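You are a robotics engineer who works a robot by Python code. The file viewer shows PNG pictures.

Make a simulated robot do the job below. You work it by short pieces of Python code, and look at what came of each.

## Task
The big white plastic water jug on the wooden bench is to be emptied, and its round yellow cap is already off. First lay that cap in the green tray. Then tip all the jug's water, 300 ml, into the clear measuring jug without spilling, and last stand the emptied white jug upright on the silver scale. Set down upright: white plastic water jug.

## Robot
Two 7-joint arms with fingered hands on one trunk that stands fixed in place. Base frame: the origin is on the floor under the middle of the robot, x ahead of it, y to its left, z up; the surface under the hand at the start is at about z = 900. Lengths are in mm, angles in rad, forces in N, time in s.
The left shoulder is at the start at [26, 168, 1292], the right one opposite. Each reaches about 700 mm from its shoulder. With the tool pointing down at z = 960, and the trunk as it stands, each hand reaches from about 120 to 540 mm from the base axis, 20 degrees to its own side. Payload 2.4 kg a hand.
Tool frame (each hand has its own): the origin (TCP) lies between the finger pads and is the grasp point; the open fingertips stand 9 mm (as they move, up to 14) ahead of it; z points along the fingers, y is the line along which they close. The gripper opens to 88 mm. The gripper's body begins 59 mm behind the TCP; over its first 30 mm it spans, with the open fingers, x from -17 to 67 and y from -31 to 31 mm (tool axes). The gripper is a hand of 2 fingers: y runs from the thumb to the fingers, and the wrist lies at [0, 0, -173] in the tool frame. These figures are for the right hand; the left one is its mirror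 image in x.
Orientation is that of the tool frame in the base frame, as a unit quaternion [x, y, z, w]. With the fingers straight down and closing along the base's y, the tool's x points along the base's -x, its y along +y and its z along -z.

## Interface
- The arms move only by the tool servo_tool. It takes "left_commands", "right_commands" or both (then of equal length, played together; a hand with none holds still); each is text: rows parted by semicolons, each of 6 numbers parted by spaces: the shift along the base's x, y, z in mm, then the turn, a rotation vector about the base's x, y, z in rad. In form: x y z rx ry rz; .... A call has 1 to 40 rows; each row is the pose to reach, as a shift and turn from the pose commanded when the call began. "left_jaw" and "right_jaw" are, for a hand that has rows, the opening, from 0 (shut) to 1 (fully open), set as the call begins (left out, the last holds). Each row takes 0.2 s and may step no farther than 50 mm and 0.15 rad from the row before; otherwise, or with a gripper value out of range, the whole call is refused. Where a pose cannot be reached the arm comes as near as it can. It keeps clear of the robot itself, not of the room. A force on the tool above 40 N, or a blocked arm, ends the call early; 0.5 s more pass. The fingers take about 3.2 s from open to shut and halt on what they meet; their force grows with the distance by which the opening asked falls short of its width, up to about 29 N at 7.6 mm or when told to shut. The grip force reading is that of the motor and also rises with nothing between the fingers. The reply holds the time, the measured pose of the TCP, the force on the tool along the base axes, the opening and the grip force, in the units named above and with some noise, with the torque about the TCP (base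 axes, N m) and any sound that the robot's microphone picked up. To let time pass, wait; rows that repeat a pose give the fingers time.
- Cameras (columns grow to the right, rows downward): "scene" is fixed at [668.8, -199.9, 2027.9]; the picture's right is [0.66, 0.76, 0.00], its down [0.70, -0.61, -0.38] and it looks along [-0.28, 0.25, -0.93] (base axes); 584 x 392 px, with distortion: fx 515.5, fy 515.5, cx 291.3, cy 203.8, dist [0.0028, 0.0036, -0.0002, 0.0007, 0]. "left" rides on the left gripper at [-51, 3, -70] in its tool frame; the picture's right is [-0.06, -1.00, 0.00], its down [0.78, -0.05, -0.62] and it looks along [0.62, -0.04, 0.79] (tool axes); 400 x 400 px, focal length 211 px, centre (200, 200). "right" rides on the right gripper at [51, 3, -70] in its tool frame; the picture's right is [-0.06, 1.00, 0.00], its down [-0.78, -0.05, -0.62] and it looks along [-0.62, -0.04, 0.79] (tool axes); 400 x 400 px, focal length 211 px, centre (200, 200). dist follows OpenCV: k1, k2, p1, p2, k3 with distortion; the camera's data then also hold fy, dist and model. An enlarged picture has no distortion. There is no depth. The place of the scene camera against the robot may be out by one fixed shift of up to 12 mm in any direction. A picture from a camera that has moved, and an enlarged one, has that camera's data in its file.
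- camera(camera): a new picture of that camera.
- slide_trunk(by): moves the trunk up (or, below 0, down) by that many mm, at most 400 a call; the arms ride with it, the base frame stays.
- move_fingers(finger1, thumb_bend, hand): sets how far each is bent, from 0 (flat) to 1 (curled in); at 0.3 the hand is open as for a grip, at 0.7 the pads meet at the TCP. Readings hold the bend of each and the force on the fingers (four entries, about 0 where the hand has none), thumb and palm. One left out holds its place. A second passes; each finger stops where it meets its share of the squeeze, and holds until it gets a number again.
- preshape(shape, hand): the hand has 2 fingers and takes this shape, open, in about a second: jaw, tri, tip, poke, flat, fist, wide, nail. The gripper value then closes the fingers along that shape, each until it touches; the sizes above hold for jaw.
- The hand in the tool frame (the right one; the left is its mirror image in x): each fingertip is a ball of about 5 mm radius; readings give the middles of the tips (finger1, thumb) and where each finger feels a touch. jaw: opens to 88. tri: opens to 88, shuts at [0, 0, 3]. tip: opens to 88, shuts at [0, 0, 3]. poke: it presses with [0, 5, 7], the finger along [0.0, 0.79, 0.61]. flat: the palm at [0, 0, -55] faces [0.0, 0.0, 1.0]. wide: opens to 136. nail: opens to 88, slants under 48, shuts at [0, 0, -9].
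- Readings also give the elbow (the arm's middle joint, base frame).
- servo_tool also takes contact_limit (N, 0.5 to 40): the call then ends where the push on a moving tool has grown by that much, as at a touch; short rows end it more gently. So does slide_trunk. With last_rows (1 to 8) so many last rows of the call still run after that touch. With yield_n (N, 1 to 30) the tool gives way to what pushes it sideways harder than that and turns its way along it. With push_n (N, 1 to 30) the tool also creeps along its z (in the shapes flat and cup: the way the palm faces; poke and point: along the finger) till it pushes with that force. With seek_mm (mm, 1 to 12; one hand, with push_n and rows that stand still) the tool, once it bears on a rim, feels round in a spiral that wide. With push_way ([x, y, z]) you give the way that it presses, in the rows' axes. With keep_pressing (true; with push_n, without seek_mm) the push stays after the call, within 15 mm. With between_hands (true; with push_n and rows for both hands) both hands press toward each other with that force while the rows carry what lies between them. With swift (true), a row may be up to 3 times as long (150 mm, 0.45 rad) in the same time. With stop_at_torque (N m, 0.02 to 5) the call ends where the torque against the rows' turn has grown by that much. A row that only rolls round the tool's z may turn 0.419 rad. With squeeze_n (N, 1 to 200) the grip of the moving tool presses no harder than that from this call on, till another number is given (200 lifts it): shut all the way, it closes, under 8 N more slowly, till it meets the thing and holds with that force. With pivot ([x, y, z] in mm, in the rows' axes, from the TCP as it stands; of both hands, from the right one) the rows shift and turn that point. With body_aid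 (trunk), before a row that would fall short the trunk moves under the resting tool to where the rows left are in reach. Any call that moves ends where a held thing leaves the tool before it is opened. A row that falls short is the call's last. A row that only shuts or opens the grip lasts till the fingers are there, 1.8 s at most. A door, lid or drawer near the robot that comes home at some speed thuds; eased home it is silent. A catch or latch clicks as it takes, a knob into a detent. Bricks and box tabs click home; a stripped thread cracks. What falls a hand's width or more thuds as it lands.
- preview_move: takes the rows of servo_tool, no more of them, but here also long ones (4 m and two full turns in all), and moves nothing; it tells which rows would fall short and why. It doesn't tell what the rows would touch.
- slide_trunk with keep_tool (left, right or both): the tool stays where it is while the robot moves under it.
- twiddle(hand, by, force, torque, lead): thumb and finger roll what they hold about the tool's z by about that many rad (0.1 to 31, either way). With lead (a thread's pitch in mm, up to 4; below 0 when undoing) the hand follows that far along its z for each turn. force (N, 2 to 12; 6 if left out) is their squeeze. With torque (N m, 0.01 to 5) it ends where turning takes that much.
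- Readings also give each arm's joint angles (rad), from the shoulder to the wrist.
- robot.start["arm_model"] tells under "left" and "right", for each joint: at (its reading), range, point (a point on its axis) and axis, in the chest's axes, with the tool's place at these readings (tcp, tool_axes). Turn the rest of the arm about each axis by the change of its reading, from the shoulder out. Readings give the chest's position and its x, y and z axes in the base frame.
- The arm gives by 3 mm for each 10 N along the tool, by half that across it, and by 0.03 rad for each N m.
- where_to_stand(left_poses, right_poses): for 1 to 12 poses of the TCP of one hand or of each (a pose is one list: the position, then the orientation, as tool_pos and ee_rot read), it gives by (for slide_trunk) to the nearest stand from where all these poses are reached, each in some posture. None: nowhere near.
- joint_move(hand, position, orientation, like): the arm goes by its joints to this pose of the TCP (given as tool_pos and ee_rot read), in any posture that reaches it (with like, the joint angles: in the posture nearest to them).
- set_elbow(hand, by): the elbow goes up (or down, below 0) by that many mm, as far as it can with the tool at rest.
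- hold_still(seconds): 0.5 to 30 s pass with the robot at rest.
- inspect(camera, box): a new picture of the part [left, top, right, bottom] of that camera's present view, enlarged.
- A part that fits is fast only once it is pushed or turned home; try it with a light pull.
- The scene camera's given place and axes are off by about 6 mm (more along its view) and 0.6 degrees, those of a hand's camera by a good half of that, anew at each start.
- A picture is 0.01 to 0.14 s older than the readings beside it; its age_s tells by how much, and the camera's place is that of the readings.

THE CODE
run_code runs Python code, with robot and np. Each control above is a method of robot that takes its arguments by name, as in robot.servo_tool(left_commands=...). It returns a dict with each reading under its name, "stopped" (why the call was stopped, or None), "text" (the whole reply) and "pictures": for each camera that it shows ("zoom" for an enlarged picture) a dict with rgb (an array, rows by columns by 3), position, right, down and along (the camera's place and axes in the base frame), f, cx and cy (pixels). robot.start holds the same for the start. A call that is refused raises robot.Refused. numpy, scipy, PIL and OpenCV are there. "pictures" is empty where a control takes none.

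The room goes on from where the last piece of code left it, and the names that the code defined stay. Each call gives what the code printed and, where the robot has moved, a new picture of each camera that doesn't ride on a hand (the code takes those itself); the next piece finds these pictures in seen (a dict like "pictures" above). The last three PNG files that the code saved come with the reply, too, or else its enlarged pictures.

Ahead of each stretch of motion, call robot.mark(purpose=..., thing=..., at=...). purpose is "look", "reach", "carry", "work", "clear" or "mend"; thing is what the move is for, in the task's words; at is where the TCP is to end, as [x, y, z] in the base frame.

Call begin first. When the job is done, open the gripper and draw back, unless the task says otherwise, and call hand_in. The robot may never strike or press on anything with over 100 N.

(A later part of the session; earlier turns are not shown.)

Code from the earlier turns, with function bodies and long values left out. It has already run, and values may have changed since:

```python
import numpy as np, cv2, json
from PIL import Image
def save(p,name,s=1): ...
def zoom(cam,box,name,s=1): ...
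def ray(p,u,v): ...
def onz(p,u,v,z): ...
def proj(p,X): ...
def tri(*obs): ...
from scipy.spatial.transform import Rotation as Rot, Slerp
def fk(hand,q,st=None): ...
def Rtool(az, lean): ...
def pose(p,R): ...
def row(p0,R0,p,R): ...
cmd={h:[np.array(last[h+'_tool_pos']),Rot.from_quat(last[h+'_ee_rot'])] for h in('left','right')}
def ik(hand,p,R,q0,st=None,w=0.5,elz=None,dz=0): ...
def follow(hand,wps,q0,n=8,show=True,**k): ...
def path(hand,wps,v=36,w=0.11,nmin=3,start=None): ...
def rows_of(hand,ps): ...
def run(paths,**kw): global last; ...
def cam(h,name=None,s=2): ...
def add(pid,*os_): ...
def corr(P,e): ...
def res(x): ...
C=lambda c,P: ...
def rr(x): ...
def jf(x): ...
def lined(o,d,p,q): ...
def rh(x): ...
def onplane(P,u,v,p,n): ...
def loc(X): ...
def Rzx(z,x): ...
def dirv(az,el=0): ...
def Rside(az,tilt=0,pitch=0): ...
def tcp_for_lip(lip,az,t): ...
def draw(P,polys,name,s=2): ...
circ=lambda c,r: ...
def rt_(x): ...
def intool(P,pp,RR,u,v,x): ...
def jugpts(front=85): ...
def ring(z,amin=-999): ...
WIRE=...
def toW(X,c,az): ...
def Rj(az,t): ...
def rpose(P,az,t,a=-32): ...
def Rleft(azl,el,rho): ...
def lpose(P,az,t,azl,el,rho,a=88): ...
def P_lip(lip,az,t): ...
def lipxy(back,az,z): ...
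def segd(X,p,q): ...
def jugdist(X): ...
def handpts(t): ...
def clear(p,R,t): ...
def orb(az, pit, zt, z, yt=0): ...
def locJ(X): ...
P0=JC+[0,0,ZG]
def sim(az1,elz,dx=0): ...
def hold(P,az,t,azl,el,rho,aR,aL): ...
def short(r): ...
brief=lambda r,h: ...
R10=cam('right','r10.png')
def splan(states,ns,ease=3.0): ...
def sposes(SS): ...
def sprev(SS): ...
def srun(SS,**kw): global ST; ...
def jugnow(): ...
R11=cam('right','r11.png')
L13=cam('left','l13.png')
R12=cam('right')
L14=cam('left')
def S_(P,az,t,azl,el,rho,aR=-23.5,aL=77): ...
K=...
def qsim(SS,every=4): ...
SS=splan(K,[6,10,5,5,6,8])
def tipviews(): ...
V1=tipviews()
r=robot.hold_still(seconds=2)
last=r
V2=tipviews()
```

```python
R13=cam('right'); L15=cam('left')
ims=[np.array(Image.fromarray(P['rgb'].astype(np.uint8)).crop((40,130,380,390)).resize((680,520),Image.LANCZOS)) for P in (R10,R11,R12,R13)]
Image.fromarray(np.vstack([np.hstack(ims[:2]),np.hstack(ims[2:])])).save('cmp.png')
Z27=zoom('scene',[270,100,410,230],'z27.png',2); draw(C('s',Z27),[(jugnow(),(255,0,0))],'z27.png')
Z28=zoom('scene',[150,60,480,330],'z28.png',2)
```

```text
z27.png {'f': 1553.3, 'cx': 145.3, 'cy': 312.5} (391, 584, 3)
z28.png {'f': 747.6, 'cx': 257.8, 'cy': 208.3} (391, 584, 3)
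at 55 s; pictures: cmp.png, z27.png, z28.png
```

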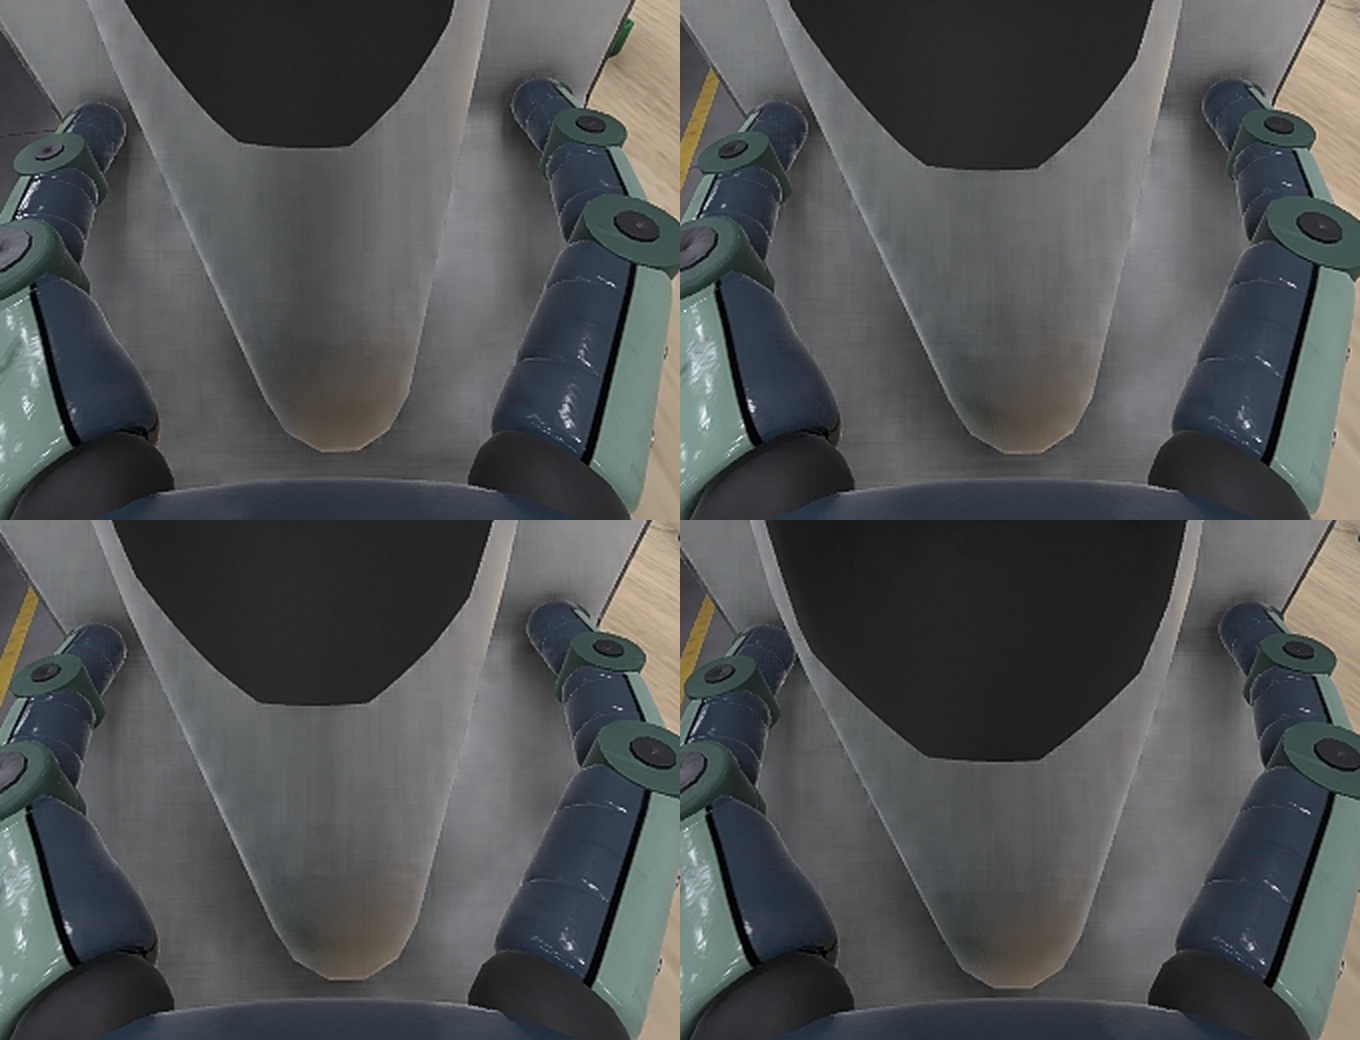

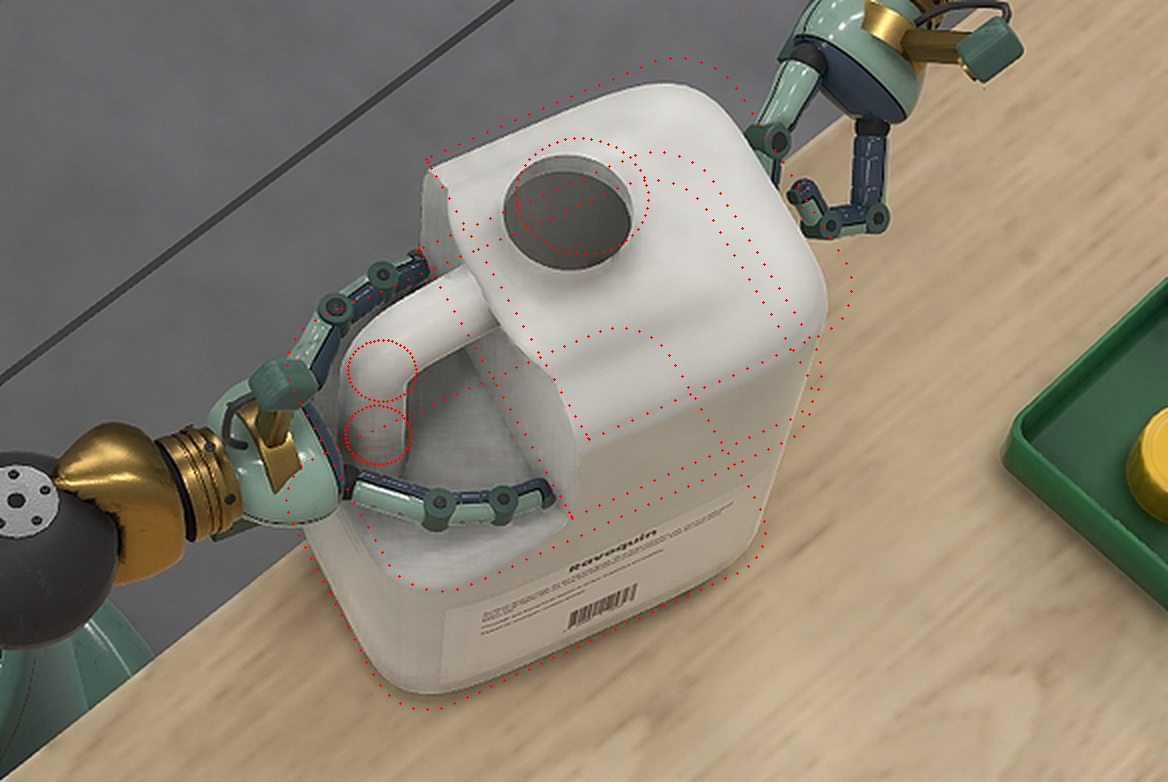

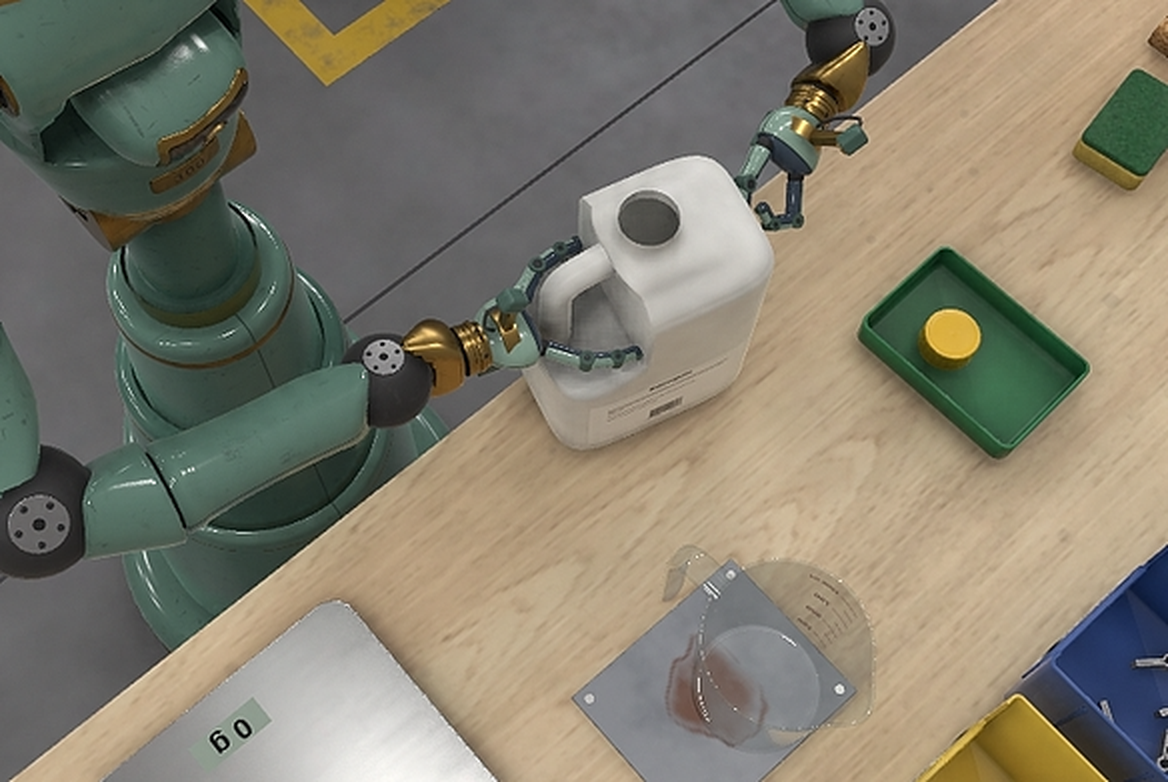

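```python
print({k:last[k] for k in('right_bend','right_gripper_width','right_grasp_force','left_bend','left_grasp_force')})
robot.mark(purpose='mend',thing='white plastic water jug',at=[360,175,1052])
P1=P0+[20,-3,0]
SS=splan([np.r_[P1+[-3,0,13],75,0,-72,-10,46,-23.5,77],np.r_[P1+[0,0,4],75,0,-72,-10,47,-25,79],np.r_[P1+[0,0,3],75,0,-72,-10,48,-34,91]],[3,3,3],ease=2.0)
r=srun(SS)
Z29=zoom('scene',[270,100,410,230],'z29.png',2); R14=cam('right','r14.png')
draw(C('s',Z29),[(toW(WIRE,P1*[1,1,0],75),(255,0,0))],'z29.png')
```

```text
{'right_bend': [0.3, 0.34], 'right_gripper_width': 78.5, 'right_grasp_force': 4.7, 'left_bend': [0.8, 0.97], 'left_grasp_force': 0.1}
t 56.9 stopped None
right {'tool_pos': [358.6, 166.1, 1054.8], 'contact_force': [-2.4, -8.5, 0.5], 'mean force': None, 'torque': [0.0, -0.08, 0.04], 'finger forces': [4.2, 0.0, 0.1, 0.0, 5.3, 0.0], 'fingertips': [[0.0, 43.7, 3.0], [-0.1, -45.1, 2.2]], 'touch': [[3.1, 48.6, 7.5], [2.4, -49.8, 7.2]], 'joint angles': [0.846, 0.339, -1.452, 1.634, 2.339, -0.019, 0.089], 'elbow': [219.2, -231.7, 1114.7]}
left {'tool_pos': [389.9, 297.4, 1058.8], 'contact_force': [3.4, 9.1, 0.4], 'mean force': None, 'torque': [-0.04, -0.02, 0.04], 'finger forces': [0.1, 0.1, 0.0, 0.0, 9.9, 0.1], 'fingertips': [[0.0, 8.3, -22.0], [-0.4, -9.8, 7.0]], 'touch': [None, [3.0, -11.1, 13.1]], 'joint angles': [0.712, 1.192, -1.115, 1.145, -0.175, 1.283, -2.744], 'elbow': [114.1, 411.0, 1203.4]}
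squeeze 8.8 9.7 sum [1.  0.6 0.9] torque a -0.08 -0.03
z29.png {'f': 1553.3, 'cx': 145.3, 'cy': 312.5} (391, 584, 3)
at 57 s; pictures: scene, r14.png, z29.png
```

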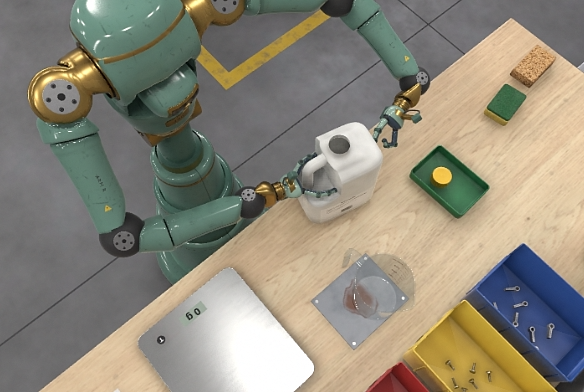

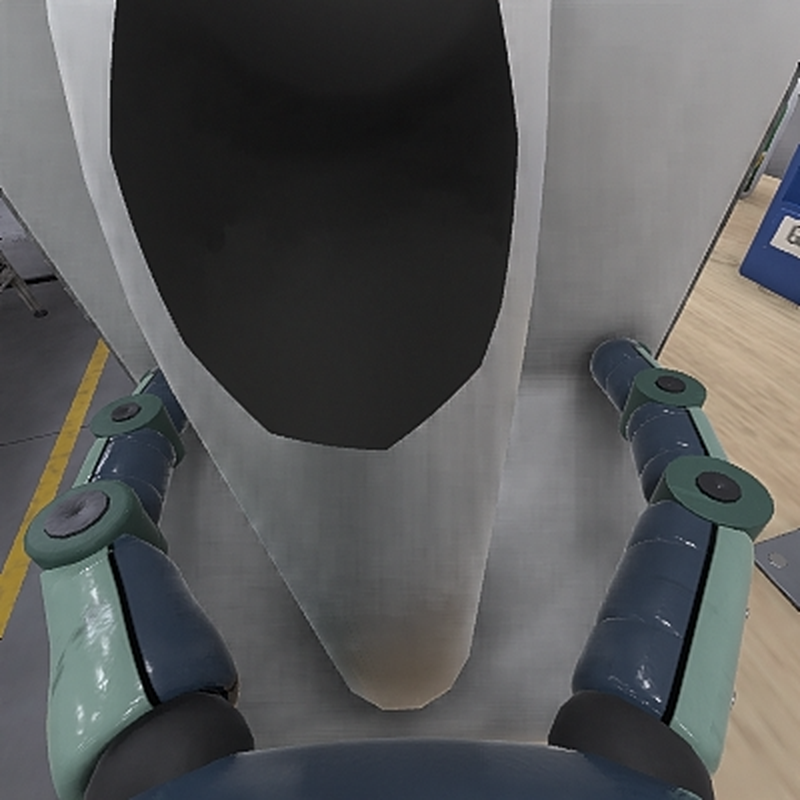

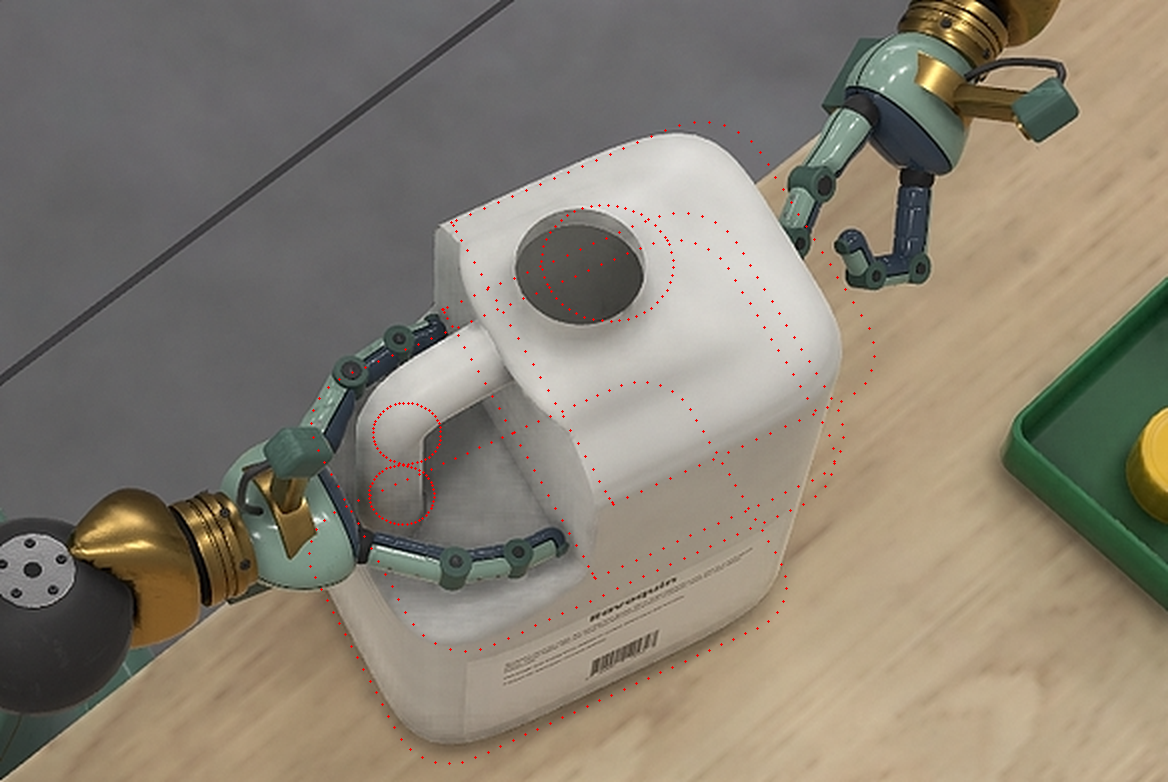

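```python
ZG=1066.0; MH=1153.7-ZG
P2=np.r_[P1[:2]+[-1.5,-1],ZG]
RR2=Rzx(dirv(0,3),[0,0,1]); J=Rj(75,0)
r1,l1=hold(P1+[0,0,3],75,0,-72,-10,49,-38,103)
r2=(P2+J.apply([-37,0,0]),J*RR2)
l2=hold(P2+[0,0,-4],75,0,-70,-10,100,-37,101)[1]
pr=path('right',[r1,r2],v=2.5,w=0.03); pl=path('left',[l1,l2],v=6,w=0.12)
print(len(pr),len(pl))
r=run({'right':pr,'left':pl},right_jaw=0.25)
Z30=zoom('scene',[270,100,410,230],'z30.png',2); R15=cam('right','r15.png'); L16=cam('left','l16.png')
draw(C('s',Z30),[(toW(WIRE,P2*[1,1,0],75),(255,0,0))],'z30.png')
```

```text
10 13
t 57.9 stopped stopped in row 4 (right hand): the held thing left the tool; the commanded pose is now the measured one
right {'tool_pos': [357.9, 166.4, 1054.7], 'contact_force': [-0.5, -1.2, 0.0], 'mean force': None, 'torque': [-0.04, -0.02, -0.01], 'finger forces': [0.1, 0.0, 0.0, 0.0, 0.9, 0.1], 'fingertips': [[-0.1, 10.6, 2.3], [0.1, -12.8, 1.8]], 'touch': [None, [3.5, -14.4, 8.8]], 'joint angles': [0.846, 0.34, -1.454, 1.637, 2.339, -0.016, 0.091], 'elbow': [219.2, -231.7, 1114.7]}
left {'tool_pos': [393.0, 303.7, 1057.2], 'contact_force': [0.0, -0.1, -0.3], 'mean force': None, 'torque': [-0.02, 0.01, -0.01], 'finger forces': [0.1, 0.0, 0.0, 0.1, 0.1, 0.0], 'fingertips': [[0.0, 8.3, -22.0], [0.4, -12.3, 7.3]], 'touch': None, 'joint angles': [0.735, 1.166, -1.119, 1.077, -0.194, 1.333, -2.721], 'elbow': [121.0, 406.2, 1205.7]}
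['stopped in row 4 (right hand): the held thing left the tool; the commanded pose is now the measured one']
z30.png {'f': 1553.3, 'cx': 145.3, 'cy': 312.5} (391, 584, 3)
at 58 s; pictures: scene, r15.png, l16.png, z30.png
```

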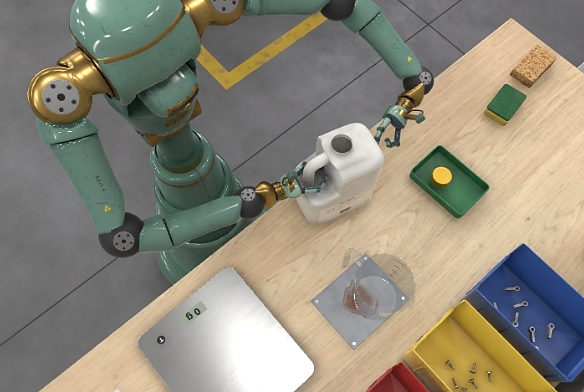

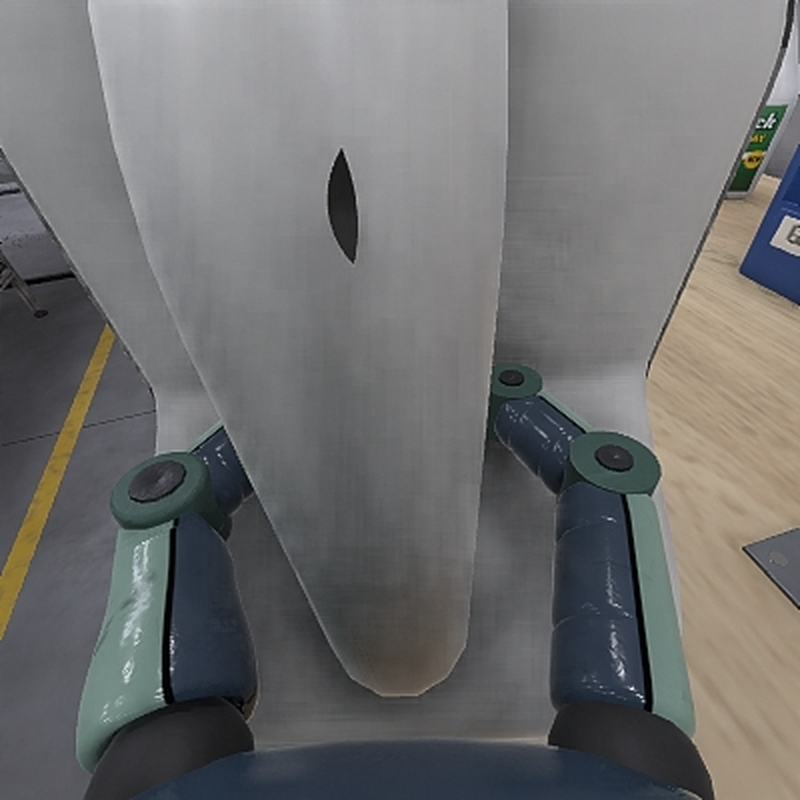

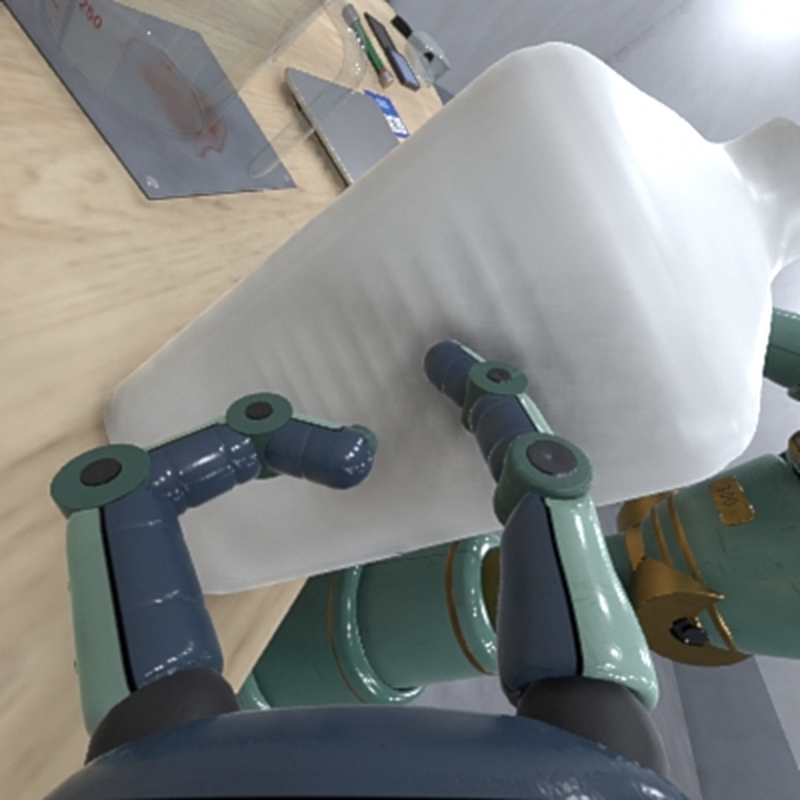

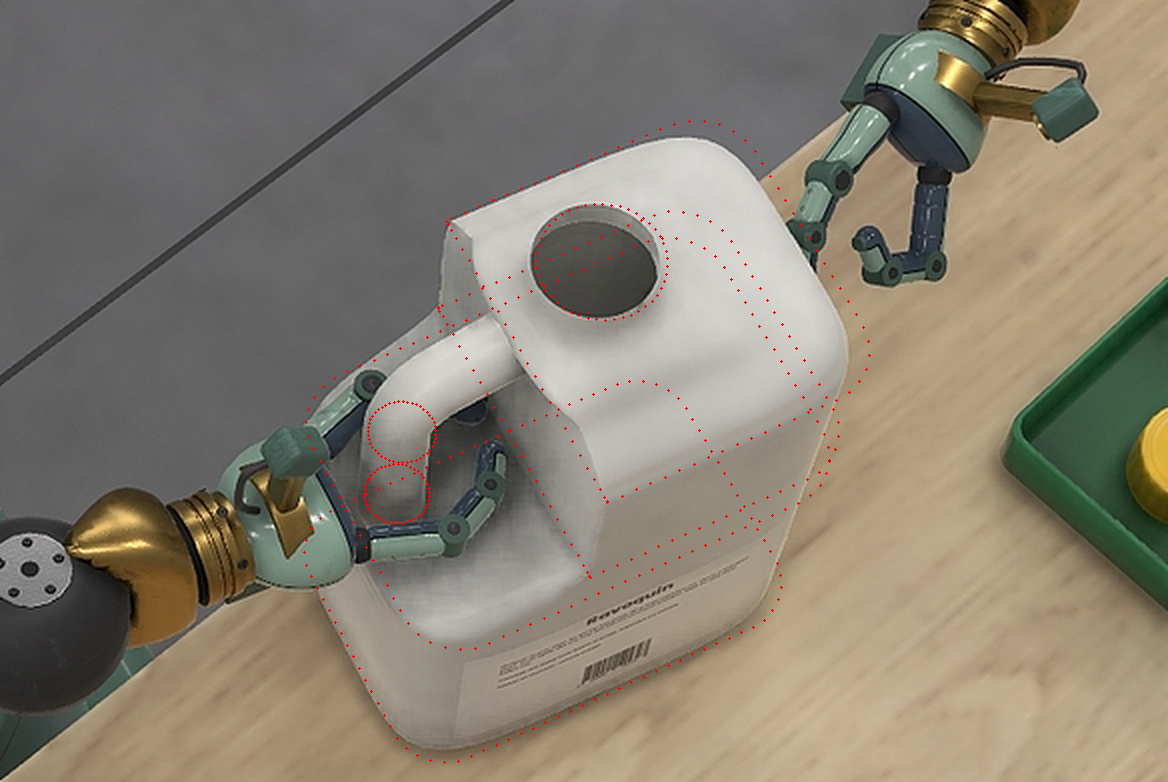

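```python
m=onz(C('s',Z30),597/2,262/2,1153.7); print(m,P2)
P2=np.r_[m[:2],ZG]
r2=(P2+J.apply([-37,0,0]),J*RR2)
l2=hold(P2+[0,0,-4],75,0,-56,-10,98,-37,101)[1]
pr=path('right',[(P2+J.apply([-37,0,-8]),J*Rzx(dirv(0,-3),[0,0,1])),r2],v=3,w=0.04); pl=path('left',[l2],v=6,w=0.13)
r=run({'right':pr,'left':pl})
r=robot.preshape(shape='fist',hand='left'); last=r; short(r)
L17=cam('left','l17.png')
```

```text
[ 366.459  200.51  1153.7  ] [ 367.231  201.879 1066.   ]
t 60.5 stopped None
right {'tool_pos': [357.8, 163.9, 1065.6], 'contact_force': [-0.3, -1.3, -0.6], 'mean force': None, 'torque': [0.02, 0.02, -0.02], 'finger forces': [0.0, 0.1, 0.0, 0.0, 0.1, 0.0], 'fingertips': [[0.1, 15.7, 4.2], [-0.5, -15.7, 3.9]], 'touch': None, 'joint angles': [0.592, 0.278, -1.145, 1.592, 2.286, -0.237, -0.089], 'elbow': [177.1, -216.4, 1074.6]}
left {'tool_pos': [391.2, 299.3, 1067.4], 'contact_force': [0.0, 0.6, -0.4], 'mean force': None, 'torque': [0.0, 0.04, 0.02], 'finger forces': [0.0, 0.1, 0.0, 0.0, 0.1, 0.1], 'fingertips': [[0.0, 8.3, -22.0], [0.1, -0.1, 2.6]], 'touch': None, 'joint angles': [0.635, 1.358, -1.162, 1.433, 0.096, 0.923, -2.002], 'elbow': [80.9, 425.5, 1230.0]}
t 62.1 stopped None
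right {'tool_pos': [357.8, 163.9, 1065.6], 'contact_force': [-0.6, 0.4, 0.0], 'mean force': None, 'torque': [0.01, -0.03, 0.03], 'finger forces': [0.0, 0.1, 0.0, 0.0, 0.0, 0.0], 'fingertips': [[0.1, 15.7, 4.2], [-0.5, -15.7, 3.9]], 'touch': None, 'joint angles': [0.592, 0.278, -1.145, 1.593, 2.286, -0.237, -0.087], 'elbow': [177.1, -216.4, 1074.6]}
left {'tool_pos': [391.3, 299.3, 1067.4], 'contact_force': [0.3, 0.1, -0.6], 'mean force': None, 'torque': [0.0, 0.0, 0.0], 'finger forces': [0.0, 0.1, 0.0, 0.0, 0.0, 0.1], 'fingertips': [[-0.3, -21.2, -33.6], [0.2, -12.9, 1.1]], 'touch': None, 'joint angles': [0.635, 1.358, -1.162, 1.431, 0.096, 0.923, -2.004], 'elbow': [80.9, 425.5, 1230.0]}
at 62 s; pictures: scene, l17.png
```

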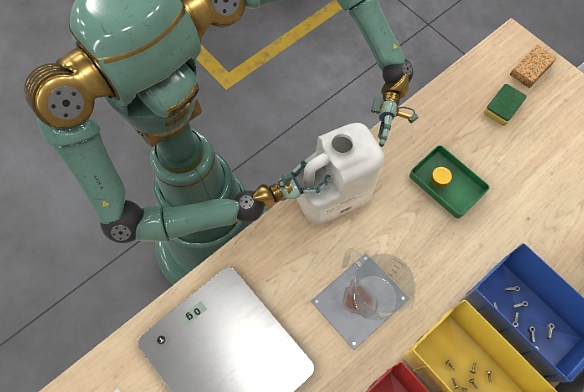

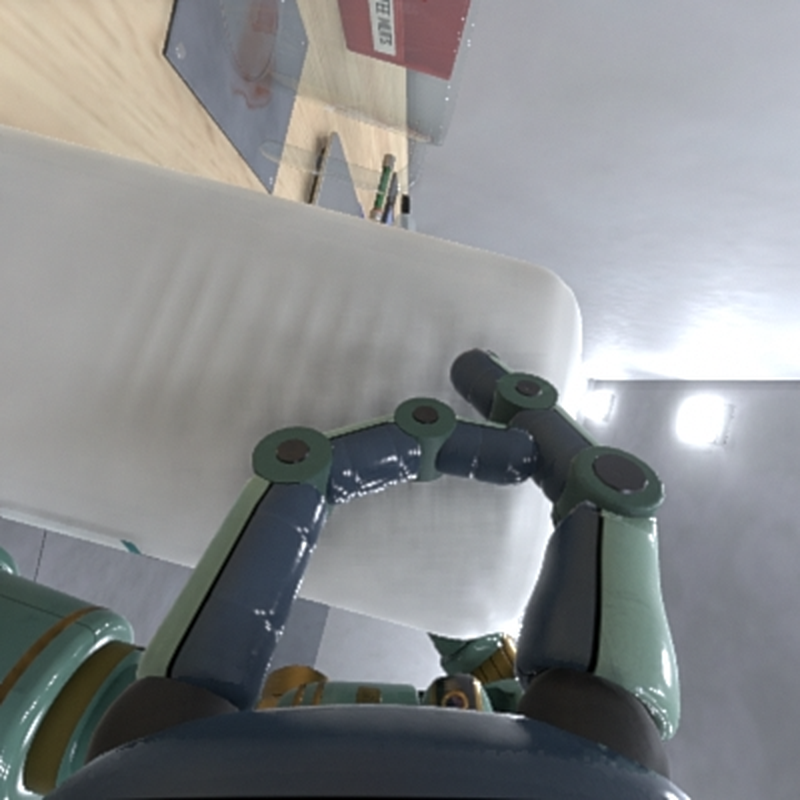

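```python
r=robot.move_fingers(finger1=1.0,hand='right'); last=r; short(r); print(r['right_bend'],r['right_grasp_force'])
Z31=zoom('scene',[285,145,345,200],'z31.png',2)
```

```text
t 63.4 stopped None
right {'tool_pos': [357.6, 164.3, 1065.8], 'contact_force': [-0.6, 0.8, 1.1], 'mean force': [-0.2, 0.69, 0.14], 'torque': [0.07, 0.01, 0.11], 'finger forces': [19.2, 0.0, 0.0, 0.0, 14.6, 0.0], 'fingertips': [[0.0, -11.5, -34.4], [0.0, -10.8, -1.3]], 'touch': [[0.4, -7.4, -31.6], [3.5, -8.1, 3.7]], 'joint angles': [0.59, 0.276, -1.141, 1.59, 2.288, -0.241, -0.091], 'elbow': [178.8, -217.6, 1075.0]}
left {'tool_pos': [391.2, 299.5, 1067.4], 'contact_force': [0.6, -0.4, -0.4], 'mean force': [0.22, -0.02, 0.06], 'torque': [0.0, -0.03, 0.02], 'finger forces': [0.0, 0.1, 0.1, 0.0, 0.1, 0.0], 'fingertips': [[-0.1, -9.9, -58.6], [0.1, -6.6, -5.3]], 'touch': None, 'joint angles': [0.635, 1.358, -1.162, 1.433, 0.096, 0.923, -2.004], 'elbow': [80.9, 425.5, 1230.0]}
[1.0, 0.41] 16.8
z31.png {'f': 3668.4, 'cx': 123.2, 'cy': 418.2} (391, 584, 3)
at 63 s; pictures: scene, z31.png
```

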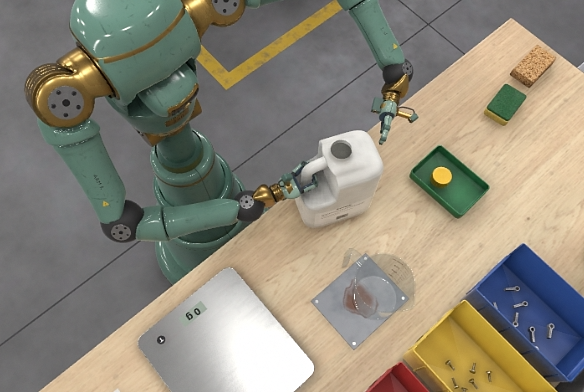

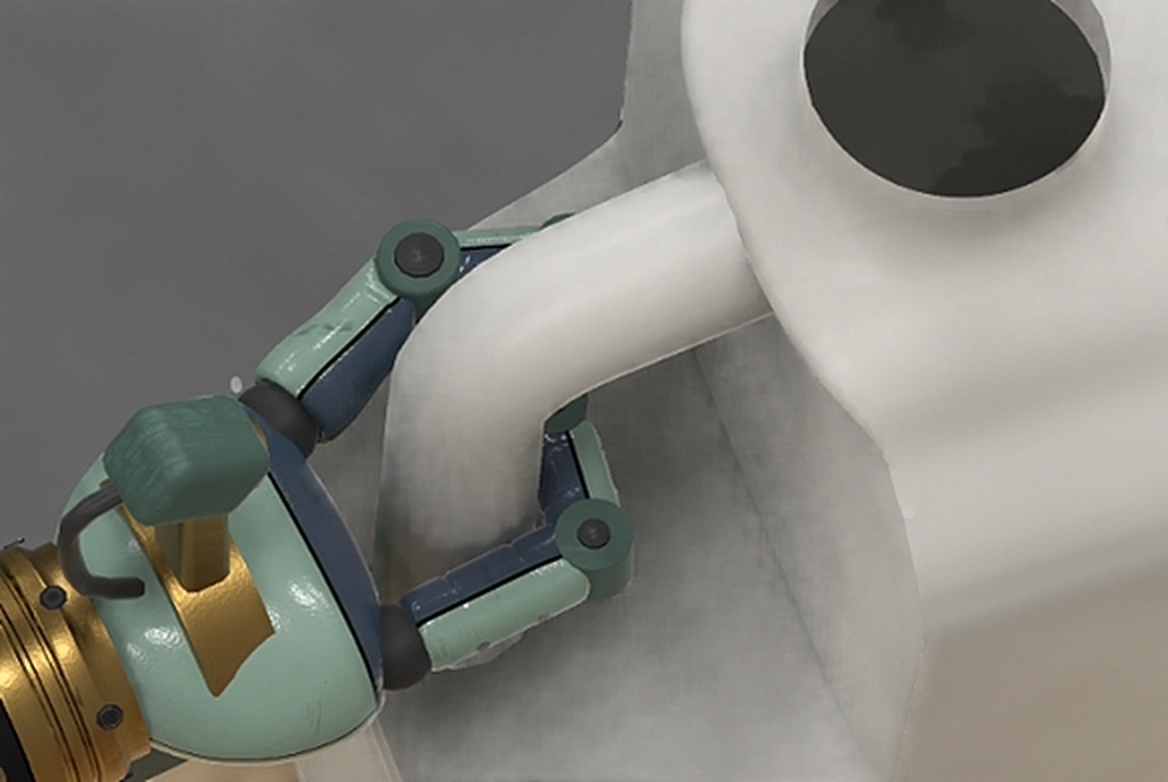

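```python
r=robot.move_fingers(thumb_bend=1.0,hand='right'); last=r; short(r); print(r['right_bend'],r['right_grasp_force'])
Z32=zoom('scene',[285,145,345,200],'z32.png',2); R16=cam('right','r16.png'); L18=cam('left','l18.png')
```

```text
t 64.7 stopped None
right {'tool_pos': [357.8, 164.2, 1065.6], 'contact_force': [0.0, 0.6, -0.4], 'mean force': [0.12, -0.03, 0.15], 'torque': [0.0, 0.0, 0.0], 'finger forces': [0.5, 0.1, 0.1, 0.0, 0.1, 0.0], 'fingertips': [[0.2, -13.9, -28.2], [0.4, -21.0, -1.1]], 'touch': [[-0.5, -10.0, -31.1], None], 'joint angles': [0.592, 0.278, -1.145, 1.592, 2.286, -0.236, -0.087], 'elbow': [179.2, -218.6, 1073.9]}
left {'tool_pos': [391.3, 299.4, 1067.4], 'contact_force': [0.3, 0.3, -0.8], 'mean force': [-0.09, 0.0, -0.24], 'torque': [0.01, 0.01, -0.01], 'finger forces': [0.0, 0.1, 0.0, 0.0, 0.1, 0.0], 'fingertips': [[0.0, -8.7, -61.8], [0.0, -8.4, -6.0]], 'touch': None, 'joint angles': [0.635, 1.358, -1.162, 1.433, 0.096, 0.923, -2.004], 'elbow': [80.9, 425.5, 1230.0]}
[0.99, 0.44] 0.3
z32.png {'f': 3668.4, 'cx': 123.2, 'cy': 418.2} (391, 584, 3)
at 65 s; pictures: scene, z32.png, r16.png, l18.png
```

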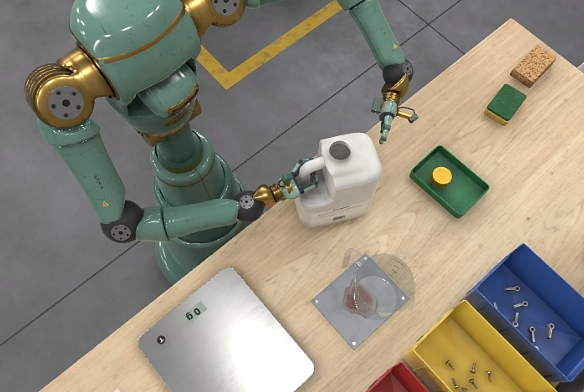

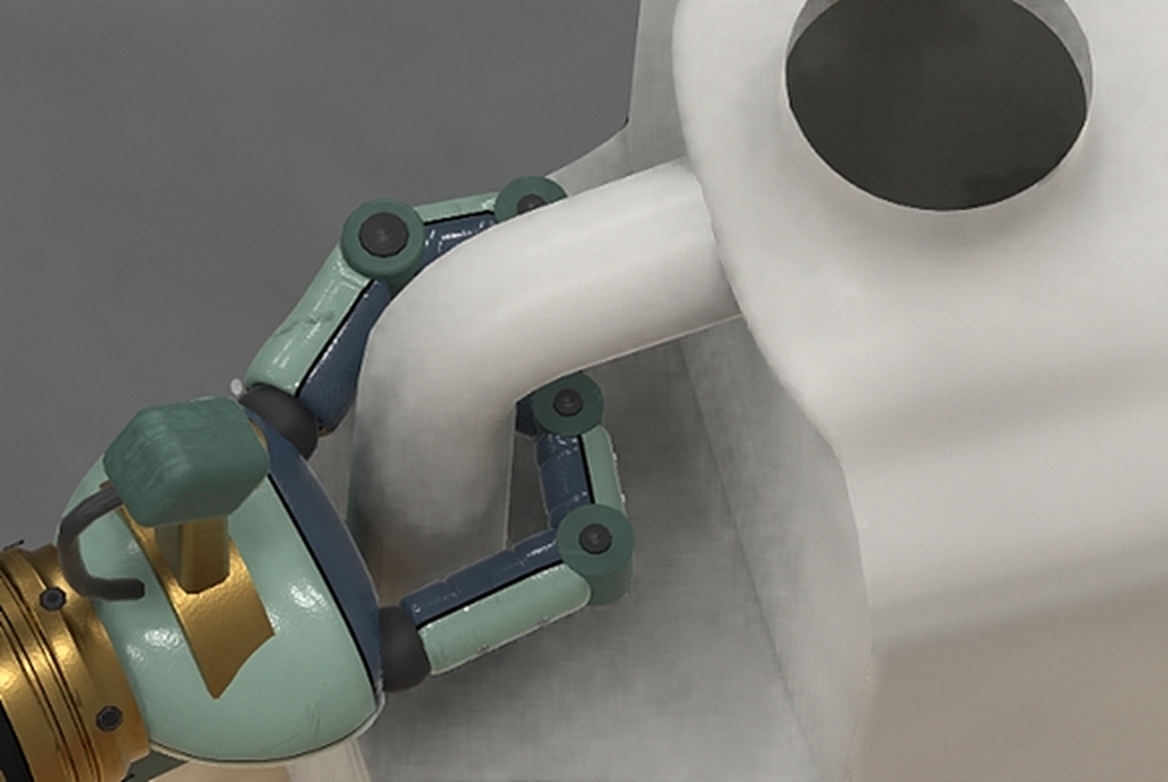

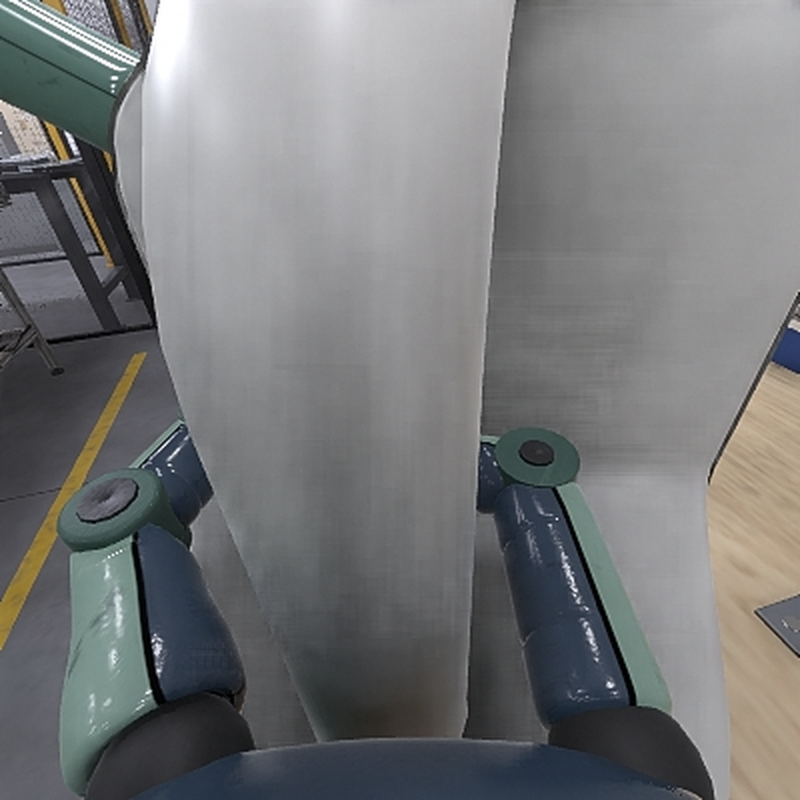

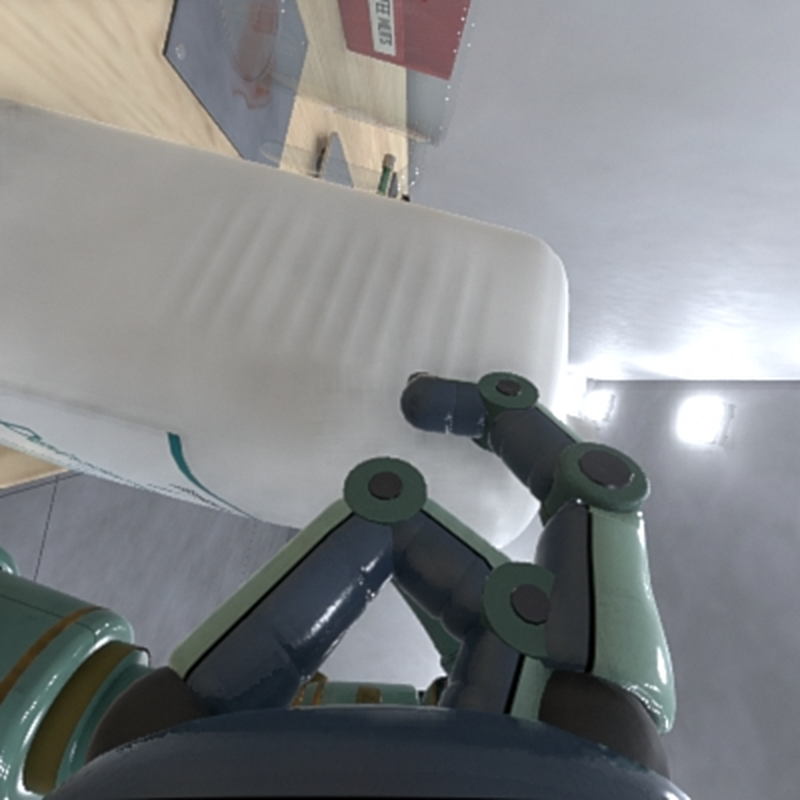

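```python
Z33=zoom('scene',[270,100,410,230],'z33.png',2)
m=onz(C('s',Z32),940/2,66/2,1153.7); kA=onz(C('s',Z32),626/2,125/2,1045); kB=onz(C('s',Z32),872/2,655/2,1105)
yaw=np.degrees(np.arctan2(*(kB-kA)[1::-1]))+90; print(m,kA,kB,yaw)
draw(C('s',Z33),[(toW(WIRE,m*[1,1,0],yaw),(255,0,0))],'z33.png')
p,R=np.array(last['right_tool_pos']),Rot.from_quat(last['right_ee_rot']); print('tube in tool',R.inv().apply(toW([-70,0,1063],m*[1,1,0],yaw)-p))
TUBE=np.array([0,-4,-44.])
def rpose2(P,az,t,psi,alpha,da=0,pit=3):
    J=Rj(az,t); Rr=Rj(az,t+alpha)*Rzx(dirv(psi,pit),[0,0,1]); return (np.array(P)+J.apply([-70+da,0,0])-Rr.apply(TUBE),Rr)
ZG=1063.5; MH=1153.7-ZG
for psi in (0,12):
  for az in (66,72):
    ks=[(np.r_[m[:2],ZG],yaw,0),(np.array([425,168,1105]),az,52),(P_lip(lipxy(27,az,1125),az,72),az,72),(P_lip(lipxy(20,az,1082),az,120),az,120),(P_lip(lipxy(20,az,1076),az,165),az,165)]
    print(psi,az); follow('right',[cmd['right']]+[rpose2(*k,psi,12 if k[2] else 0) for k in ks],last['right_joint angles'])
```

```text
z33.png {'f': 1553.3, 'cx': 145.3, 'cy': 312.5} (391, 584, 3)
[ 373.634  188.24  1153.7  ] [ 313.292  192.108 1045.   ] [ 418.942  139.203 1105.   ] 63.40055113607706
tube in tool [ -0.533  -5.255 -41.299]
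0 66
[ 365.542  163.147 1065.803] e0.0 [ 0.54  0.27 -1.17  1.66  2.25  0.03 -0.11] el [ 166. -214. 1066.] wr [ 284.    7. 1057.]
[ 417.893  142.638 1102.414] e0.0 [ 0.78  0.34 -1.23  1.62  2.86  0.03  0.64] el [ 212. -231. 1108.] wr [ 336.  -13. 1099.]
[ 492.612  125.105 1113.361] e0.0 [ 0.96  0.28 -1.24  1.31  2.86 -0.17  1.12] el [ 244. -217. 1142.] wr [ 410.  -30. 1113.]
[ 518.178  113.722 1140.773] e0.0 [ 1.12  0.3  -1.34  1.24  2.86 -0.22  2.12] el [ 264. -222. 1178.] wr [ 438.  -43. 1147.]
[ 574.494   88.648 1166.053] e0.0 [ 1.26  0.19 -1.34  0.82  2.86 -0.54  2.97] el [ 282. -191. 1211.] wr [ 500.  -70. 1176.]
0 72
[ 365.542  163.147 1065.803] e0.0 [ 0.54  0.27 -1.17  1.66  2.25  0.03 -0.11] el [ 166. -214. 1066.] wr [ 284.    7. 1057.]
[ 420.583  142.034 1102.414] e0.0 [ 0.85  0.35 -1.28  1.55  2.86 -0.11  0.71] el [ 224. -234. 1122.] wr [ 355.  -21. 1099.]
[ 490.786  112.736 1113.361] e0.0 [ 1.    0.31 -1.27  1.25  2.86 -0.34  1.17] el [ 249. -225. 1151.] wr [ 425.  -50. 1113.]
[ 517.402  104.088 1140.773] e0.0 [ 1.14  0.31 -1.34  1.16  2.86 -0.4   2.13] el [ 267. -223. 1183.] wr [ 453.  -59. 1147.]
[ 576.03    85.039 1166.053] e0.0 [ 1.29  0.1  -1.32  0.57  2.86 -0.79  2.95] el [ 286. -167. 1219.] wr [ 518.  -80. 1176.]
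12 66
[ 357.238  167.161 1065.803] e0.0 [ 0.58  0.27 -1.14  1.58  2.29 -0.25 -0.1 ] el [ 176. -213. 1073.] wr [ 310.   -1. 1057.]
[ 414.147  144.165 1110.704] e0.0 [ 0.64  0.25 -1.05  1.5   2.82 -0.28  0.55] el [ 191. -210. 1083.] wr [ 348.  -14. 1075.]
[ 491.679  125.379 1122.534] e0.0 [ 0.79  0.17 -0.99  1.19  2.86 -0.41  0.92] el [ 223. -190. 1110.] wr [ 414.  -28. 1086.]
[ 523.763  111.094 1147.627] e0.0 [ 0.9   0.23 -1.06  1.27  2.86 -0.15  1.88] el [ 240. -204. 1132.] wr [ 423.  -32. 1128.]
[ 582.856   84.785 1166.535] e0.0 [ 1.22  0.24 -1.32  1.02  2.86 -0.2   2.97] el [ 277. -206. 1201.] wr [ 477.  -56. 1174.]
12 72
[ 357.238  167.161 1065.803] e0.0 [ 0.58  0.27 -1.14  1.58  2.29 -0.25 -0.1 ] el [ 176. -213. 1073.] wr [ 310.   -1. 1057.]
[ 416.698  143.161 1110.704] e0.0 [ 0.71  0.26 -1.09  1.41  2.82 -0.42  0.62] el [ 205. -212. 1096.] wr [ 368.  -21. 1075.]
[ 489.829  112.912 1122.534] e0.0 [ 0.84  0.21 -1.03  1.13  2.86 -0.56  1.  ] el [ 231. -199. 1120.] wr [ 428.  -47. 1086.]
[ 523.231  102.059 1147.627] e0.0 [ 0.95  0.26 -1.1   1.2   2.86 -0.31  1.95] el [ 247. -213. 1144.] wr [ 438.  -50. 1128.]
[ 584.75    82.07  1166.535] e0.0 [ 1.24  0.21 -1.31  0.88  2.86 -0.4   2.96] el [ 280. -197. 1206.] wr [ 494.  -69. 1174.]
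at 65 s; pictures: z33.png
```

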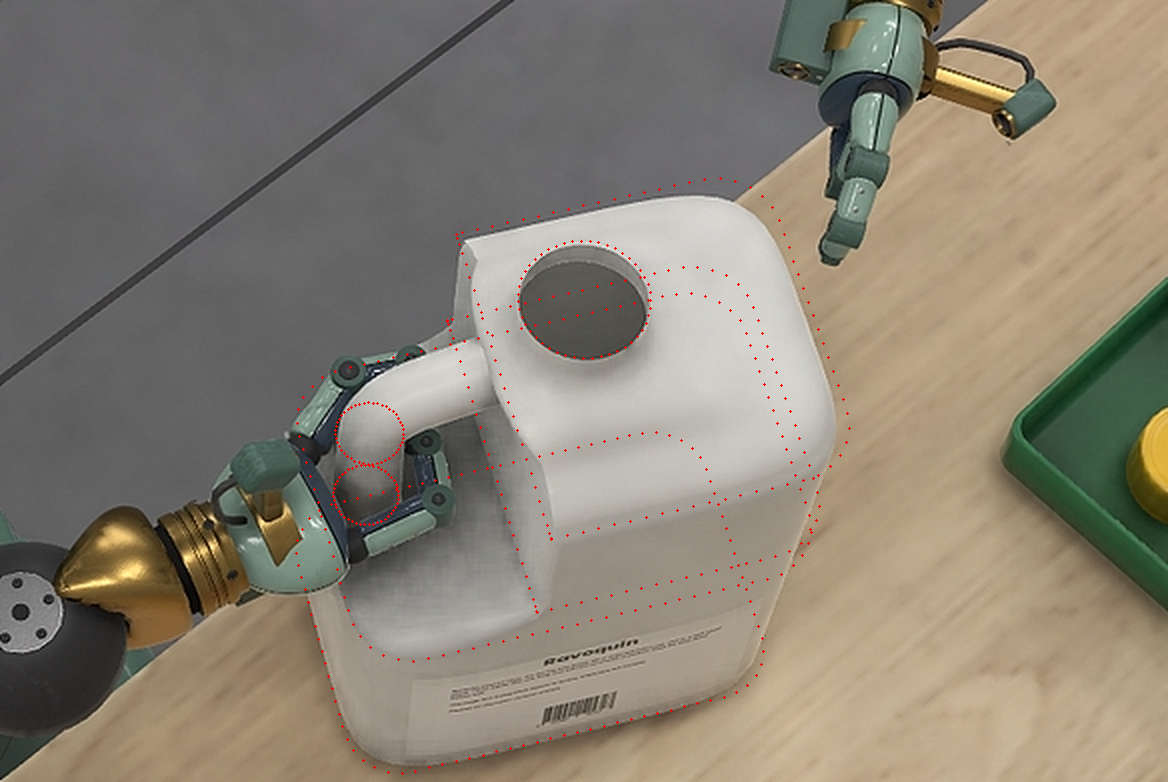

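```python
TIP=np.array([0,-13,-6.5]); LOFF=np.array([0.8,0,2.0])
P3=np.r_[m[:2],ZG]
l=lpose(P3,yaw,0,-68,-10,98,a=99); l=(l[0]+LOFF,l[1])
pl=path('left',[l],v=6,w=0.08)
r=run({'right':[tuple(cmd['right'])],'left':pl},squeeze_n=18)
r=robot.preshape(shape='fist',hand='right'); last=r; short(r); print(r['right_bend'],r['right_grasp_force'])
Z34=zoom('scene',[285,145,345,200],'z34.png',2); R17=cam('right','r17.png')
```

```text
t 67.2 stopped None
right {'tool_pos': [357.7, 163.9, 1065.6], 'contact_force': [-0.3, 0.7, 0.3], 'mean force': None, 'torque': [-0.03, 0.01, 0.01], 'finger forces': [0.2, 0.0, 0.0, 0.0, 0.1, 0.2], 'fingertips': [[-0.1, -15.3, -29.7], [0.3, -21.8, -1.1]], 'touch': None, 'joint angles': [0.592, 0.278, -1.145, 1.593, 2.286, -0.236, -0.087], 'elbow': [179.2, -218.6, 1073.9]}
left {'tool_pos': [419.5, 271.3, 1050.2], 'contact_force': [-0.4, 0.2, 0.1], 'mean force': None, 'torque': [-0.04, 0.02, -0.02], 'finger forces': [0.1, 0.1, 0.0, 0.1, 0.0, 0.1], 'fingertips': [[0.0, -8.7, -61.8], [0.3, -6.9, -6.1]], 'touch': None, 'joint angles': [0.794, 1.122, -1.204, 1.147, -0.14, 1.152, -1.871], 'elbow': [132.2, 400.6, 1200.6]}
t 68.8 stopped None
right {'tool_pos': [356.9, 165.1, 1067.0], 'contact_force': [0.8, 0.9, -0.4], 'mean force': None, 'torque': [0.02, 0.02, 0.05], 'finger forces': [0.9, 0.1, 0.1, 0.0, 0.0, 0.0], 'fingertips': [[0.5, -17.8, -36.0], [-0.5, -10.0, 1.5]], 'touch': [[-0.7, 10.5, -39.9], None], 'joint angles': [0.592, 0.278, -1.145, 1.593, 2.286, -0.237, -0.087], 'elbow': [179.2, -218.6, 1073.9]}
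left {'tool_pos': [419.1, 271.5, 1050.2], 'contact_force': [0.1, 0.8, 0.1], 'mean force': None, 'torque': [-0.02, -0.01, 0.01], 'finger forces': [0.0, 0.0, 0.1, 0.0, 0.1, 0.0], 'fingertips': [[0.4, -7.1, -62.0], [0.6, -3.0, -3.5]], 'touch': None, 'joint angles': [0.792, 1.124, -1.203, 1.148, -0.14, 1.15, -1.871], 'elbow': [129.7, 404.0, 1199.0]}
[1.0, 0.64] 0.1
z34.png {'f': 3668.4, 'cx': 123.2, 'cy': 418.2} (391, 584, 3)
at 69 s; pictures: scene, z34.png, r17.png
```

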